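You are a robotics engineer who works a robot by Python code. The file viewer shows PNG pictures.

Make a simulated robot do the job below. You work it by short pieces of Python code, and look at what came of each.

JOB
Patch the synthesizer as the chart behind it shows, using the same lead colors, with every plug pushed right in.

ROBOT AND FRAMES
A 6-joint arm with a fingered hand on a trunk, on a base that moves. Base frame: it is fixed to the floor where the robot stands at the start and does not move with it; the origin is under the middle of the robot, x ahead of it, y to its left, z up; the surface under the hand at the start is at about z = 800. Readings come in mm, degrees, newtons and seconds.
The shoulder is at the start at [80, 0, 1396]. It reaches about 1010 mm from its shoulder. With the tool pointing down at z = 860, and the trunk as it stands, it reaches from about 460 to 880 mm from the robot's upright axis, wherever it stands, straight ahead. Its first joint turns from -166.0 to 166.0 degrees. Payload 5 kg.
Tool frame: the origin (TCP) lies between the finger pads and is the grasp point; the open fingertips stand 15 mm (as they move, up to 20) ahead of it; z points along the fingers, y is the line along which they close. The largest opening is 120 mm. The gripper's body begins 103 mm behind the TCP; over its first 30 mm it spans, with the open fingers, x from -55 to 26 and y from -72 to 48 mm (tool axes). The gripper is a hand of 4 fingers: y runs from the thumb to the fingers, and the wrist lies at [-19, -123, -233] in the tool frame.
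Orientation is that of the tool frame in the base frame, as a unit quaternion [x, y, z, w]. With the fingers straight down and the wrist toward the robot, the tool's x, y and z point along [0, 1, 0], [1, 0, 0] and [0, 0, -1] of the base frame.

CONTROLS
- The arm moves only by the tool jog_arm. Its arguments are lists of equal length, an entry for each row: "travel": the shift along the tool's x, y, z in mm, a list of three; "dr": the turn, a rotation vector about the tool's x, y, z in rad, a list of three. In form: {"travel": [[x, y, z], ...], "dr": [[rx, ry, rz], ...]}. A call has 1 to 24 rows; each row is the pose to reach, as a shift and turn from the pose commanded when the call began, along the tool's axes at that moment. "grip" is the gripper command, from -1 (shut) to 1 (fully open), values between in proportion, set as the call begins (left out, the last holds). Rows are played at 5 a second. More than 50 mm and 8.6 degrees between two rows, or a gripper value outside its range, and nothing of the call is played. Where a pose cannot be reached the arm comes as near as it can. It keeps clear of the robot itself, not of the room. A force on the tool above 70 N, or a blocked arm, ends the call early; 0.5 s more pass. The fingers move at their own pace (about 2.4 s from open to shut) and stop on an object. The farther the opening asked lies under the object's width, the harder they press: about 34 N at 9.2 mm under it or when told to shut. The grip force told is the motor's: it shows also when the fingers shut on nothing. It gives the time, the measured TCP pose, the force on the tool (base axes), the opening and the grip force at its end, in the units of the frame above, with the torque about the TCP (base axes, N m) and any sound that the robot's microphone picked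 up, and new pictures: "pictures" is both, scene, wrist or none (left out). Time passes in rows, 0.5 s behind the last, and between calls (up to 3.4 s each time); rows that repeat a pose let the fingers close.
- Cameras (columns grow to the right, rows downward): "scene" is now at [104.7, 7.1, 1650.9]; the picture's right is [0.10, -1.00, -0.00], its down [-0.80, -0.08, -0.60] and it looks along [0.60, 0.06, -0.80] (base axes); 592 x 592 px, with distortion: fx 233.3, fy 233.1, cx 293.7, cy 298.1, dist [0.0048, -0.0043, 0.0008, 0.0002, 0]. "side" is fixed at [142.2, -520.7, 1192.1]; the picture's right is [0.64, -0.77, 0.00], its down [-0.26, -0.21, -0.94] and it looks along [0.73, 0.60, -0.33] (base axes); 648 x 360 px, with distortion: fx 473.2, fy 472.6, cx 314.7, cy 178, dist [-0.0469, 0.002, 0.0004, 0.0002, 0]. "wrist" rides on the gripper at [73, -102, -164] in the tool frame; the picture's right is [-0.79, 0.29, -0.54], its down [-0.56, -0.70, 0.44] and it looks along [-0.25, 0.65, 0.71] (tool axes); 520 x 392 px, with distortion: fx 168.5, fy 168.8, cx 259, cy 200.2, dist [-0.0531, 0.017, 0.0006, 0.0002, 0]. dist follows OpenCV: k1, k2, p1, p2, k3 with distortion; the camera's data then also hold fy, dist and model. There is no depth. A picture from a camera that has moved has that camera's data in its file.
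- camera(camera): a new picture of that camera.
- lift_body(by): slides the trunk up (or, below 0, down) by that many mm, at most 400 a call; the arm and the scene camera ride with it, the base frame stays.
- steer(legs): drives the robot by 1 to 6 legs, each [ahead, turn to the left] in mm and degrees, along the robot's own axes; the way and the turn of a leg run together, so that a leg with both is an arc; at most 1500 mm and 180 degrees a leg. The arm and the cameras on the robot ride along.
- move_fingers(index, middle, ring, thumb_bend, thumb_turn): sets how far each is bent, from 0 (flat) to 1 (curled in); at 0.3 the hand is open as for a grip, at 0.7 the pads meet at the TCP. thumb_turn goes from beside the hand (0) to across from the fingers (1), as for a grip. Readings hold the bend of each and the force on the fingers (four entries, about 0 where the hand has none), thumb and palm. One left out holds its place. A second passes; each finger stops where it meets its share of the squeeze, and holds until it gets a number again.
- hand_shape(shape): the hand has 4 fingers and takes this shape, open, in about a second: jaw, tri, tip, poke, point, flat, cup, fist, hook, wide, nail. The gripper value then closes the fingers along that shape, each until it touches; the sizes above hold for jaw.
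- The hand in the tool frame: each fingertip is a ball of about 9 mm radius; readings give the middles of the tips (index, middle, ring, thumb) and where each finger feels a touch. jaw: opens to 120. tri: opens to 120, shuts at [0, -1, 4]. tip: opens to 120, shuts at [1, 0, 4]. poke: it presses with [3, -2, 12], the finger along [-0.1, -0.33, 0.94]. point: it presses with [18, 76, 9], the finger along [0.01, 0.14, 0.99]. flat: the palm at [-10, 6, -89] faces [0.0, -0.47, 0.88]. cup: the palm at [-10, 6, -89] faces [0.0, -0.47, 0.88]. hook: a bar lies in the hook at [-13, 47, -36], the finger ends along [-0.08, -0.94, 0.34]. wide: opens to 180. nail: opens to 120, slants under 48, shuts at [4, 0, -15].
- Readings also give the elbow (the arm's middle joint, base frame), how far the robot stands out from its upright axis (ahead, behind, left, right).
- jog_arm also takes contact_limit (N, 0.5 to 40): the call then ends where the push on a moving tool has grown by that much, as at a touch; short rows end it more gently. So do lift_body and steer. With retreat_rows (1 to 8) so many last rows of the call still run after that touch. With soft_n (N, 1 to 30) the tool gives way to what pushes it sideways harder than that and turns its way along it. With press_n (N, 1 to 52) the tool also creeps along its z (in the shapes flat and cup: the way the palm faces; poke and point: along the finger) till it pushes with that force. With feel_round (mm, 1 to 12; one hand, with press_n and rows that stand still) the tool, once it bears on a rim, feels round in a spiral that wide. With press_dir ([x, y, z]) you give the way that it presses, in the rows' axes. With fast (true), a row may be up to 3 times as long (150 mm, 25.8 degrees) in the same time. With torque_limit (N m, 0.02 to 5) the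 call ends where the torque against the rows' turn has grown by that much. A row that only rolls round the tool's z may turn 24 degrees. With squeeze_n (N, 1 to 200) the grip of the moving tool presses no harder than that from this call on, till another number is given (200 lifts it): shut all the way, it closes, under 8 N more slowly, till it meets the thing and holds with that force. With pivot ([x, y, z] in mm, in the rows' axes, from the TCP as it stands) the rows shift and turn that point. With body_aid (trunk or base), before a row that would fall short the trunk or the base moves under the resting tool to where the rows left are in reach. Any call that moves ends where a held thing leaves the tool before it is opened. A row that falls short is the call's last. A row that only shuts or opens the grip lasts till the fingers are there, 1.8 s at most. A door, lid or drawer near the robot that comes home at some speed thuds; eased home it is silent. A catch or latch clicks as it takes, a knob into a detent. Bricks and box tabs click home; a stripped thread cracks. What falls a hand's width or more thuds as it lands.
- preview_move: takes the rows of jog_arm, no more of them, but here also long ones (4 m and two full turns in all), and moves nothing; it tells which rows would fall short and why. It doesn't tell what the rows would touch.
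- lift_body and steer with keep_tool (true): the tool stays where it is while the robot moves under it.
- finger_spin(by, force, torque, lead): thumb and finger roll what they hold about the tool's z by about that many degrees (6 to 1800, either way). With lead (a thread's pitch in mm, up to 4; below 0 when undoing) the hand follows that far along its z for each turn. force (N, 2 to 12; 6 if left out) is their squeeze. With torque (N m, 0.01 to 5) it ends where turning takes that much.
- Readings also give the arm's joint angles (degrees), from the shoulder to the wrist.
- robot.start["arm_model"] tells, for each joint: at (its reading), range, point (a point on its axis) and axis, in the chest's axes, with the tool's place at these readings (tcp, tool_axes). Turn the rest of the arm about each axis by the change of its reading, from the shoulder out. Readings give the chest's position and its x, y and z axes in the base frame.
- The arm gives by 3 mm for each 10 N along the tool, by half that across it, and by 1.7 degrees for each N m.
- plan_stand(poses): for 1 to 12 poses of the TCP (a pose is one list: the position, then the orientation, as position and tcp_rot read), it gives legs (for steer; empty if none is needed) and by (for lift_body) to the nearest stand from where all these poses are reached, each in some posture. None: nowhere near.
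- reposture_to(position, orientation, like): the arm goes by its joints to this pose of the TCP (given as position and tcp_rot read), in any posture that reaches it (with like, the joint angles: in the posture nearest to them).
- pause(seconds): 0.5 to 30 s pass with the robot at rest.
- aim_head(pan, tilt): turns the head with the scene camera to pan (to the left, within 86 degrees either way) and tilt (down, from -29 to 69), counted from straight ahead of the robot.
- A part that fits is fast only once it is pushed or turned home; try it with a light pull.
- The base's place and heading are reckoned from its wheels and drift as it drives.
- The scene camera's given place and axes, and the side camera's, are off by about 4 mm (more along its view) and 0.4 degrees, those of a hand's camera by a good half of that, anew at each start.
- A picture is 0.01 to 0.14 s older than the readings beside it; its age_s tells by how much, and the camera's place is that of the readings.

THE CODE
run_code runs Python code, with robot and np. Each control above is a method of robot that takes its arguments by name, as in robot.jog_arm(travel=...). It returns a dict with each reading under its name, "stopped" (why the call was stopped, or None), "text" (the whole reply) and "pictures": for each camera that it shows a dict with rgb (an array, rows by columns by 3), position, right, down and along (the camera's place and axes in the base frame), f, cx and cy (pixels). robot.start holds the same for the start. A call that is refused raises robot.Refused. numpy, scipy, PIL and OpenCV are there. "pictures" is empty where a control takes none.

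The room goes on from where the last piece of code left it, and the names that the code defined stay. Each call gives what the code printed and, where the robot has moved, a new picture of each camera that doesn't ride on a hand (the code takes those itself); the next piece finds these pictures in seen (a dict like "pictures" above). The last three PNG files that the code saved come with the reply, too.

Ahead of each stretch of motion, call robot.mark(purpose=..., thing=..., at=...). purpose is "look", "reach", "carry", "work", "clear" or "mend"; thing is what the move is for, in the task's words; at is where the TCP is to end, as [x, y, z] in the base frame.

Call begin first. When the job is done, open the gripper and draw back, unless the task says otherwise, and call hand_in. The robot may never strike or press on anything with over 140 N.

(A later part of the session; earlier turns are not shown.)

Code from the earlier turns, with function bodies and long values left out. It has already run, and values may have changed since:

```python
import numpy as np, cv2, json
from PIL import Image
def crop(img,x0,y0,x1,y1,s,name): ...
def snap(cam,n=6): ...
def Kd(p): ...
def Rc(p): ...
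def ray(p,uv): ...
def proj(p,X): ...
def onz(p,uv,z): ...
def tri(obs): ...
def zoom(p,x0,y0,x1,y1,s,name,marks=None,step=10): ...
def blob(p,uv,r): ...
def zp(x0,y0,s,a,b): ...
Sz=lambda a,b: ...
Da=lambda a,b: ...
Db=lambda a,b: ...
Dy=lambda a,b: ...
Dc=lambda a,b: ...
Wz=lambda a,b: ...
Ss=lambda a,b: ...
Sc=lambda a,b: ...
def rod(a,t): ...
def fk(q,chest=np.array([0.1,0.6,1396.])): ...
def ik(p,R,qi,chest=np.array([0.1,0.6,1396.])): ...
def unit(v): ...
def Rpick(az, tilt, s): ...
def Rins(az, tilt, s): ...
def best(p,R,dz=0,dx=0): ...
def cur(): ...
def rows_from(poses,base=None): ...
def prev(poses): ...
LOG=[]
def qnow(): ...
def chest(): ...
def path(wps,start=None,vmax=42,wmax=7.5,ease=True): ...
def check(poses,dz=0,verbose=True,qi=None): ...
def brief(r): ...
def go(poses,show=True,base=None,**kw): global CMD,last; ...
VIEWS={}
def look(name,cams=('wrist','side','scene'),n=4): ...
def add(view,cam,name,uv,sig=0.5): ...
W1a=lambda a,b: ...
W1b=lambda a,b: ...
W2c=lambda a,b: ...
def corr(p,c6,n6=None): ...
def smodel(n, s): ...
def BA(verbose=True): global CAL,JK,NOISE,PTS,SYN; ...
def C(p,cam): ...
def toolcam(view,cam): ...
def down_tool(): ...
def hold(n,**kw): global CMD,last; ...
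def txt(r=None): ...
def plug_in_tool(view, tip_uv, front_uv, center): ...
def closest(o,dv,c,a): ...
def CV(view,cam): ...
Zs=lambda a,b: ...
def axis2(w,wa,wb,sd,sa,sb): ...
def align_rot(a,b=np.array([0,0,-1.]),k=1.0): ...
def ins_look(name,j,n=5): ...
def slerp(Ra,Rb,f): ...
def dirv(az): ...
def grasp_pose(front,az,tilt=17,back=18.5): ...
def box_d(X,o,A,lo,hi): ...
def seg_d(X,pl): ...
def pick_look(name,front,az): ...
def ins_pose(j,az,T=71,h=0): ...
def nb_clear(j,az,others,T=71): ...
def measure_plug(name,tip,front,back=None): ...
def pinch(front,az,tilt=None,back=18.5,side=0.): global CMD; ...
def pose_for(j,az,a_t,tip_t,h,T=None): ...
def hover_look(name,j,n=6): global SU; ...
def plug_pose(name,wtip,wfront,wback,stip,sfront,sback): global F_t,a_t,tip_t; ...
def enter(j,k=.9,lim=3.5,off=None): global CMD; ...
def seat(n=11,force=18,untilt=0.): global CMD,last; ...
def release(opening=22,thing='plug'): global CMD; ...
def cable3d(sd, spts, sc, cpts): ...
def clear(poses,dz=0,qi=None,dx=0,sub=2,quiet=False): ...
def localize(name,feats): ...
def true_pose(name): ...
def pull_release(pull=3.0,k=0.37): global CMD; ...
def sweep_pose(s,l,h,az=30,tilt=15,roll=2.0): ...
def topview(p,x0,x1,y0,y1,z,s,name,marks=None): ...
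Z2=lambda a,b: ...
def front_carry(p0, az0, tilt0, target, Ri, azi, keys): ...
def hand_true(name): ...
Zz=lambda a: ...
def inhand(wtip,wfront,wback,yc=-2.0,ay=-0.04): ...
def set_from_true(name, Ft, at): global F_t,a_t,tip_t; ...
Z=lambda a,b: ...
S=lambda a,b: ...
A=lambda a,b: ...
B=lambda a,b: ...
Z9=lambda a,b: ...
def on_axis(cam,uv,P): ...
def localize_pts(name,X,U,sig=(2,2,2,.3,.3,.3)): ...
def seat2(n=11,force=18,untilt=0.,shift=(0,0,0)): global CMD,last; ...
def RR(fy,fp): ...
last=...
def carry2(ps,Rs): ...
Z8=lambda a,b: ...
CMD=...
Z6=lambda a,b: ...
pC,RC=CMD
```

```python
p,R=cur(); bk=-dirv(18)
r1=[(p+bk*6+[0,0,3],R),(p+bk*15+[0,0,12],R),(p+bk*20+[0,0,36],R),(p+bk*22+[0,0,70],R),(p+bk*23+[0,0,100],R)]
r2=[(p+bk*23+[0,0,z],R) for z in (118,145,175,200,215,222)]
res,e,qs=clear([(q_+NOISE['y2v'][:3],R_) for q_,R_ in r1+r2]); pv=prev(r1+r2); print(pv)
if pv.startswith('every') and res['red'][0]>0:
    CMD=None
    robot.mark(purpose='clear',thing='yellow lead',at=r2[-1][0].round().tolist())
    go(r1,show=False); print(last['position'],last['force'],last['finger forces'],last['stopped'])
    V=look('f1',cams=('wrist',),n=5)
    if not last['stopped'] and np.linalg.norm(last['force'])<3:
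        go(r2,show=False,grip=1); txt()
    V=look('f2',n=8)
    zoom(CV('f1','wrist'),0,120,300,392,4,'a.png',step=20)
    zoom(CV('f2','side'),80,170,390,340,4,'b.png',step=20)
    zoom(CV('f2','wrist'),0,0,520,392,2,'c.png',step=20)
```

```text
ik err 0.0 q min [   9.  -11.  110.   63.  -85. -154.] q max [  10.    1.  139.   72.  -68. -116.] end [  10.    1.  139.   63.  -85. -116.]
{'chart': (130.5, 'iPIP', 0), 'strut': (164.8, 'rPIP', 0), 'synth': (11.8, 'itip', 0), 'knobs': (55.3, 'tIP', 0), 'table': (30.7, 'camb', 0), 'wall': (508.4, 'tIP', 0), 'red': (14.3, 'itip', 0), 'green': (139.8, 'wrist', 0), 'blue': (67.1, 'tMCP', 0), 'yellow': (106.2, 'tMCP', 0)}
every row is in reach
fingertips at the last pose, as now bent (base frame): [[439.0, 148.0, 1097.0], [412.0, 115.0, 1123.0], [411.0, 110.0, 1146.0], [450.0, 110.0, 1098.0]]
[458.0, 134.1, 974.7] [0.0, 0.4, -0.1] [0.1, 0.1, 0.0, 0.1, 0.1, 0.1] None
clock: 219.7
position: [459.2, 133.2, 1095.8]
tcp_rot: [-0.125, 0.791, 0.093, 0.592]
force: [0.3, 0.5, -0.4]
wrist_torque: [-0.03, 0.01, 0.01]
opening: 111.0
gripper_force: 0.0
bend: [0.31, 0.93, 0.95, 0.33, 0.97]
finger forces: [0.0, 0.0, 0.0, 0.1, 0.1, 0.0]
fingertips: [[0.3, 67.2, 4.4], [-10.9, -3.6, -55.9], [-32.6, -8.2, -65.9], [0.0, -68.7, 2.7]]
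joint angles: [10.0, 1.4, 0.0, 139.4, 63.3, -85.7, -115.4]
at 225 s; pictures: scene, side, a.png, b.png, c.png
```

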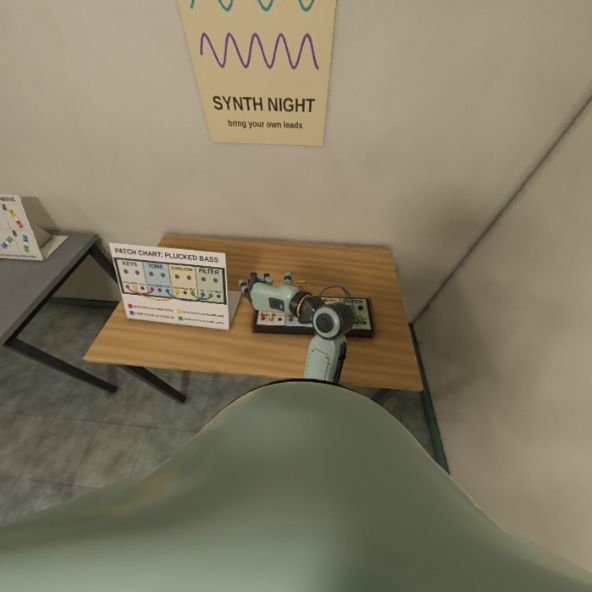

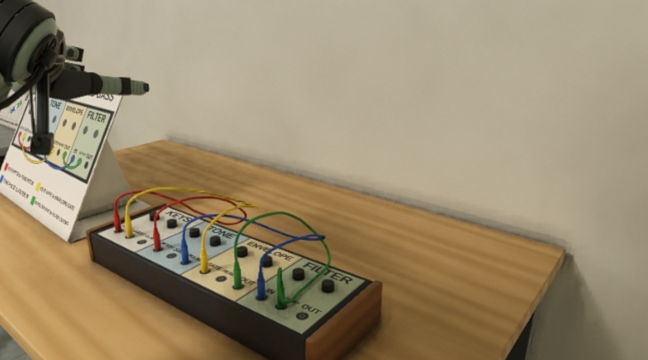

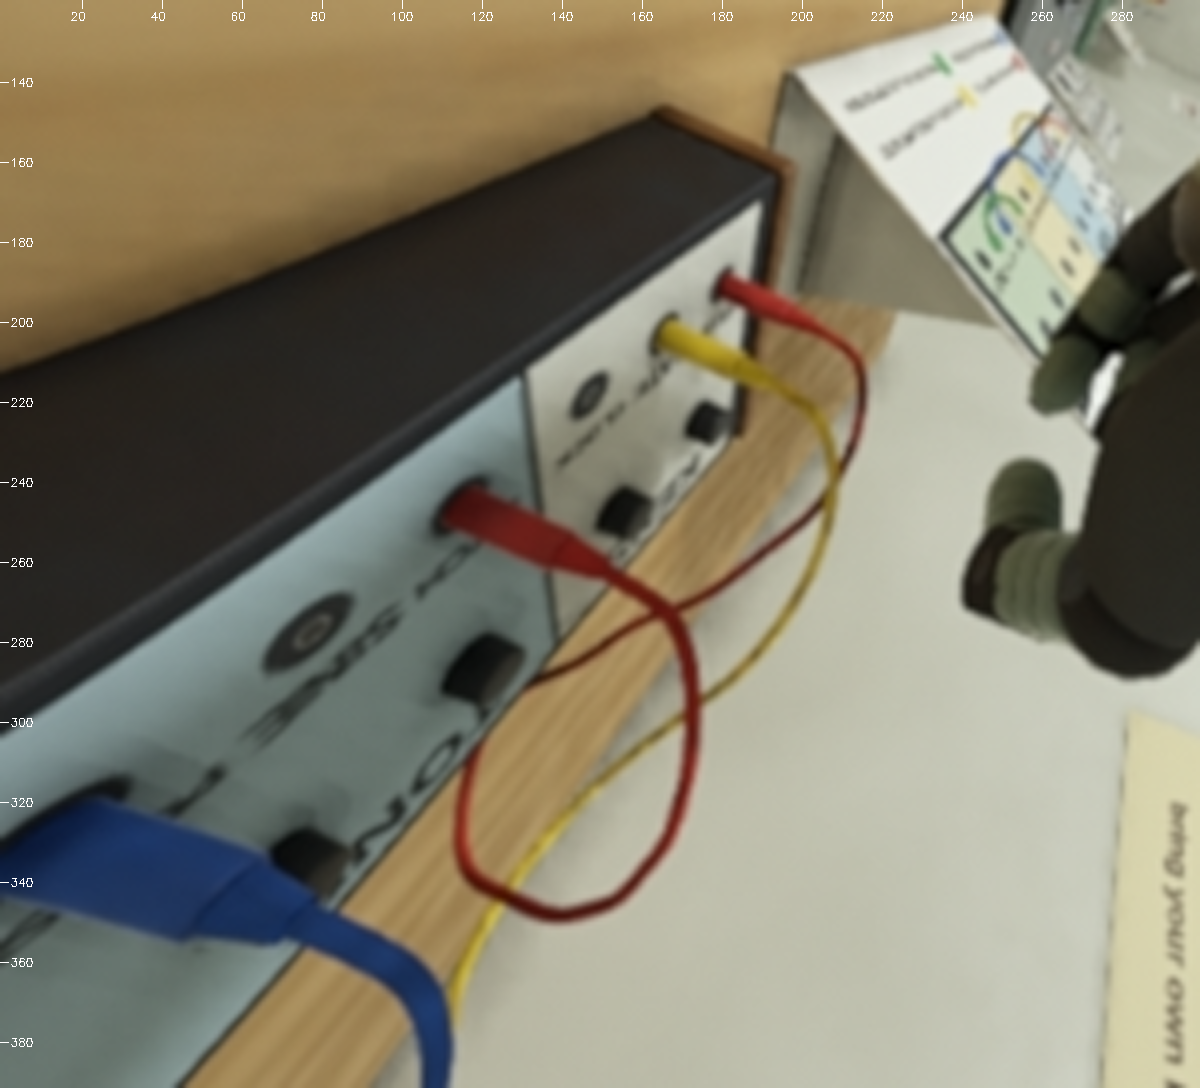

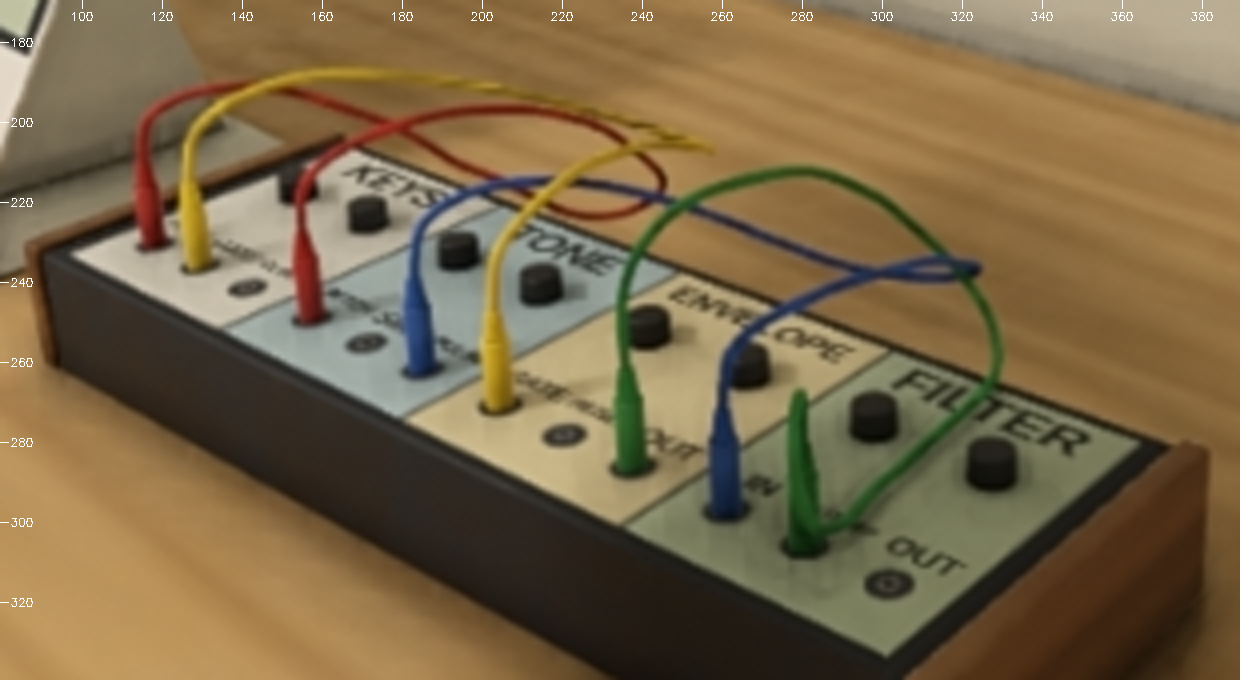

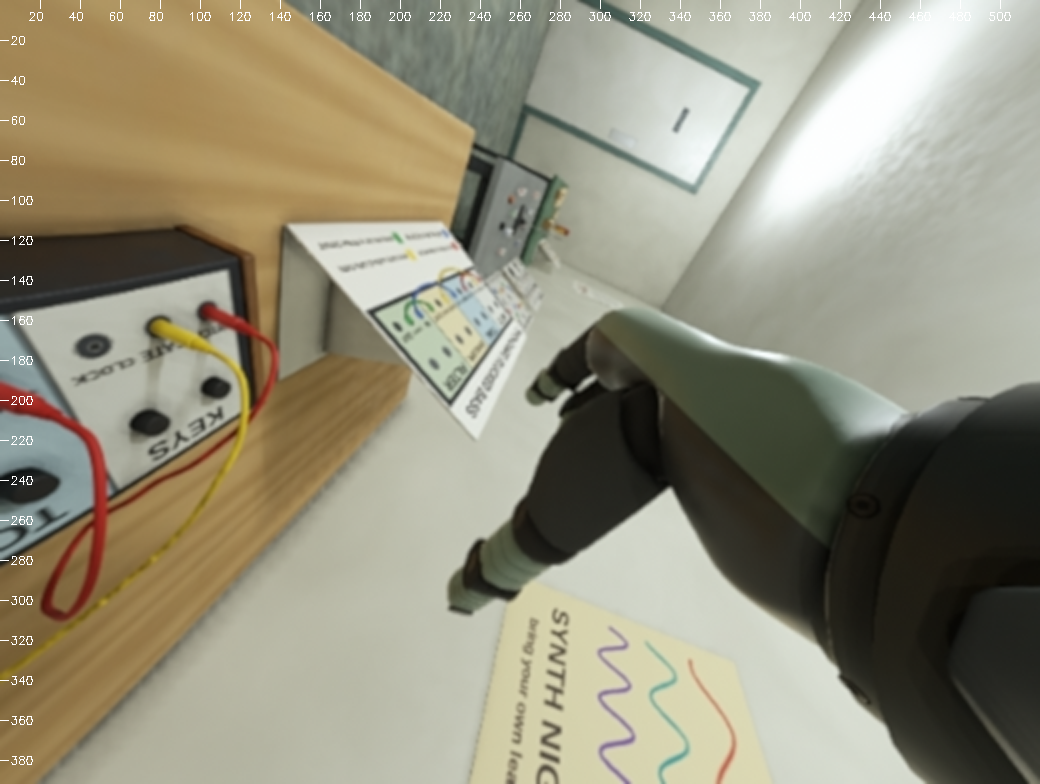

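```python
V=look('f3',cams=('side','scene'),n=10); sd=CV('f3','side'); sc=CV('f3','scene')
tiles=[]
for j in (0,1,3,5,6,8,9,10):
    # view each plug in its own vertical plane, 6 px per mm, same heights in every tile
    d=unit(np.r_[(JK[j]-sd['position'])[:2],0]); rt=np.array([d[1],-d[0],0])
    S,H=np.meshgrid(np.arange(-12,12,1/6),np.arange(55,-10,-1/6)*1.0)
    P=JK[j]+S[...,None]*rt+H[...,None]*np.array([0,0,1.])
    uv=proj(sd,P.reshape(-1,3)).astype(np.float32).reshape(*S.shape,2)
    im=cv2.remap(sd['rgb'],uv[...,0],uv[...,1],cv2.INTER_CUBIC).copy()
    for h in (0,25.5,36): y=int((55-h)*6); cv2.line(im,(0,y),(20,y),(255,0,255)); cv2.line(im,(124,y),(143,y),(255,0,255))
    cv2.putText(im,str(j+1),(4,18),0,.6,(255,255,255),2); tiles.append(im)
Image.fromarray(np.hstack(tiles)).save('a.png')
zoom(sc,105,238,240,335,9,'b.png',step=20)
wi=CV('y1v','wrist'); zoom(CV('y1h','wrist'),0,200,200,392,5,'c.png',step=20)
print([ (r['clock'],[l for l in r['text'].split('\n') if 'heard' in l]) for r in LOG if 'heard' in r['text']])
```

```text
[(34.4, ['heard: snap']), (55.7, ['heard: snap']), (80.2, ['heard: snap']), (103.2, ['heard: snap']), (129.1, ['heard: snap']), (151.3, ['heard: snap']), (176.7, ['heard: snap']), (212.9, ['heard: snap'])]
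at 231 s; pictures: a.png, b.png, c.png
```

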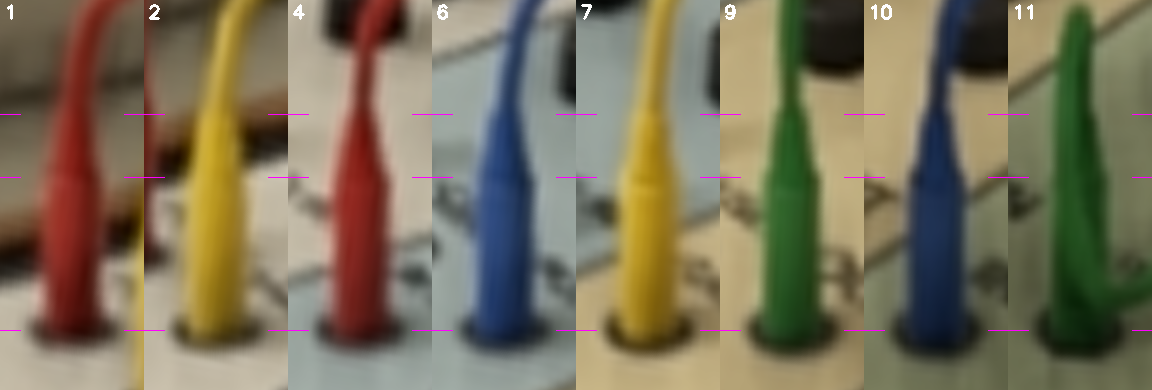

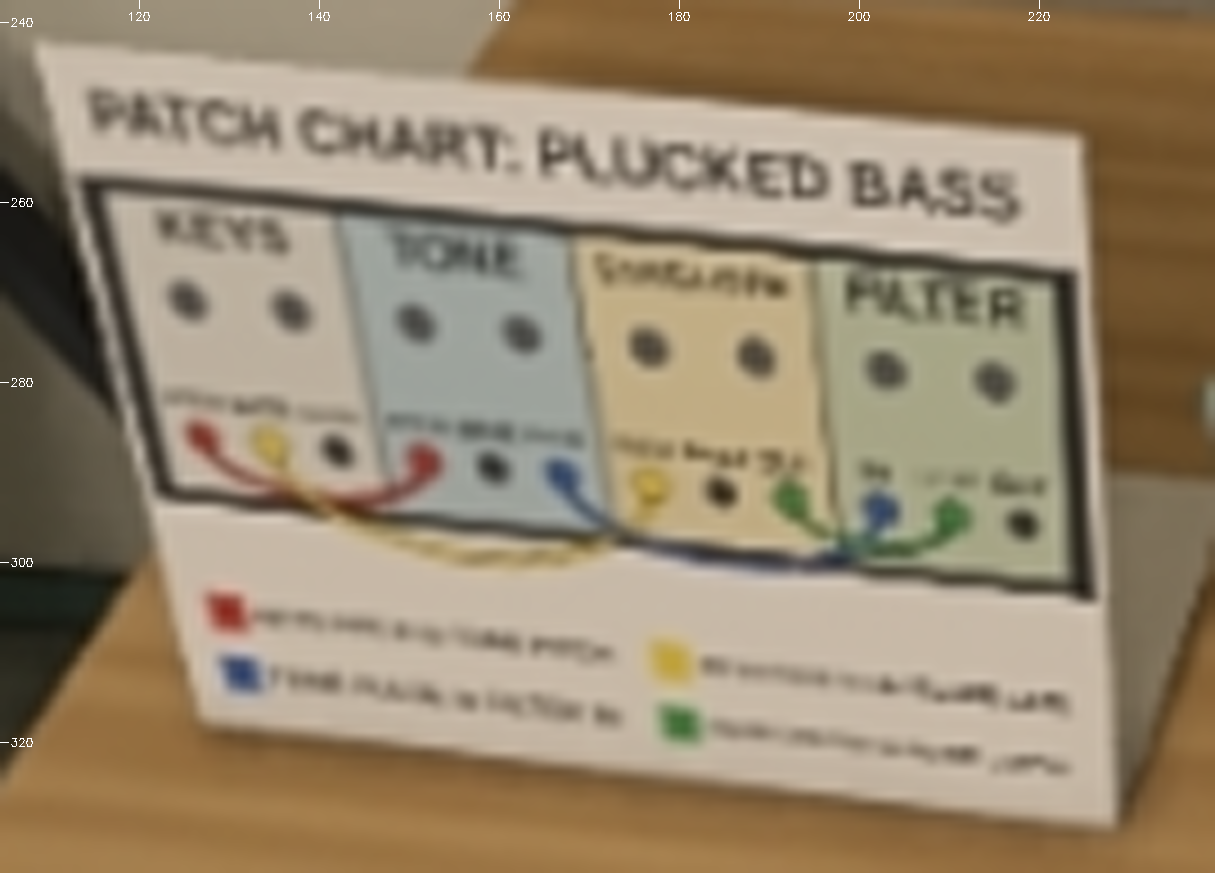

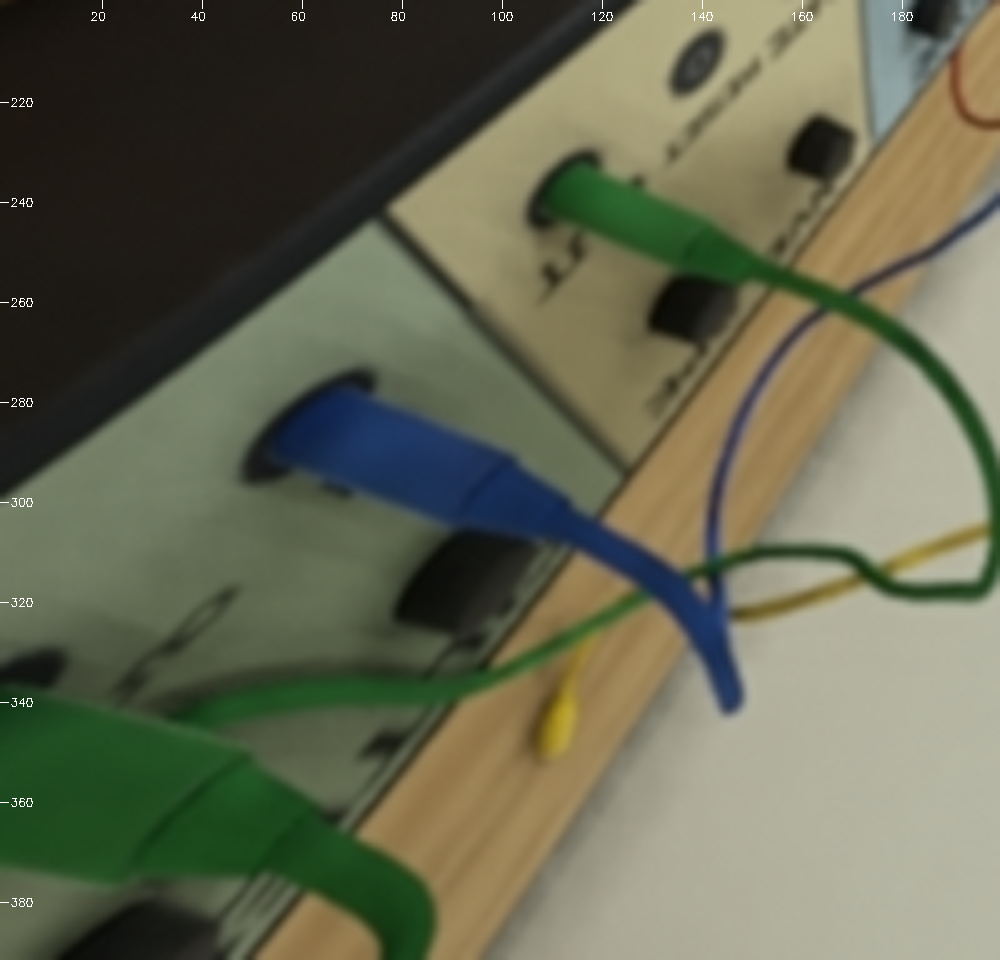

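```python
wh=corr(corr(VIEWS['y1h']['wrist'],CAL['wrist']),np.zeros(6),NOISE['y1h'])
for j,(a_,b_) in {8:((688,266),(717,228)),9:((457,524),(513,461)),10:((135,876),(249,755))}.items():
    P=[on_axis(wh,zp(0,200,5,*q_),JK[j]) for q_ in (a_,b_)]
    print(j+1,np.mean(P,0).round(1)-JK[j].round(1))
zoom(sd,265,258,300,312,16,'a.png',marks=proj(sd,[JK[10]+[0,0,h] for h in (0,25.5,36)]))
```

```text
9 [-0.1  0.  26.8]
10 [-0.1 -0.3 26.1]
11 [-0.1 -0.1 26.5]
at 231 s; pictures: a.png
```

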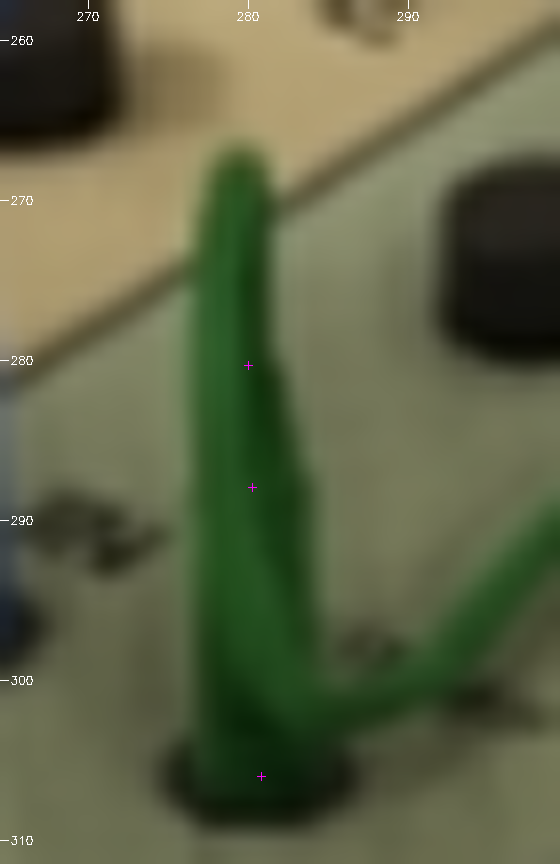

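Request:
hand_in()

```text
Handed in.
```

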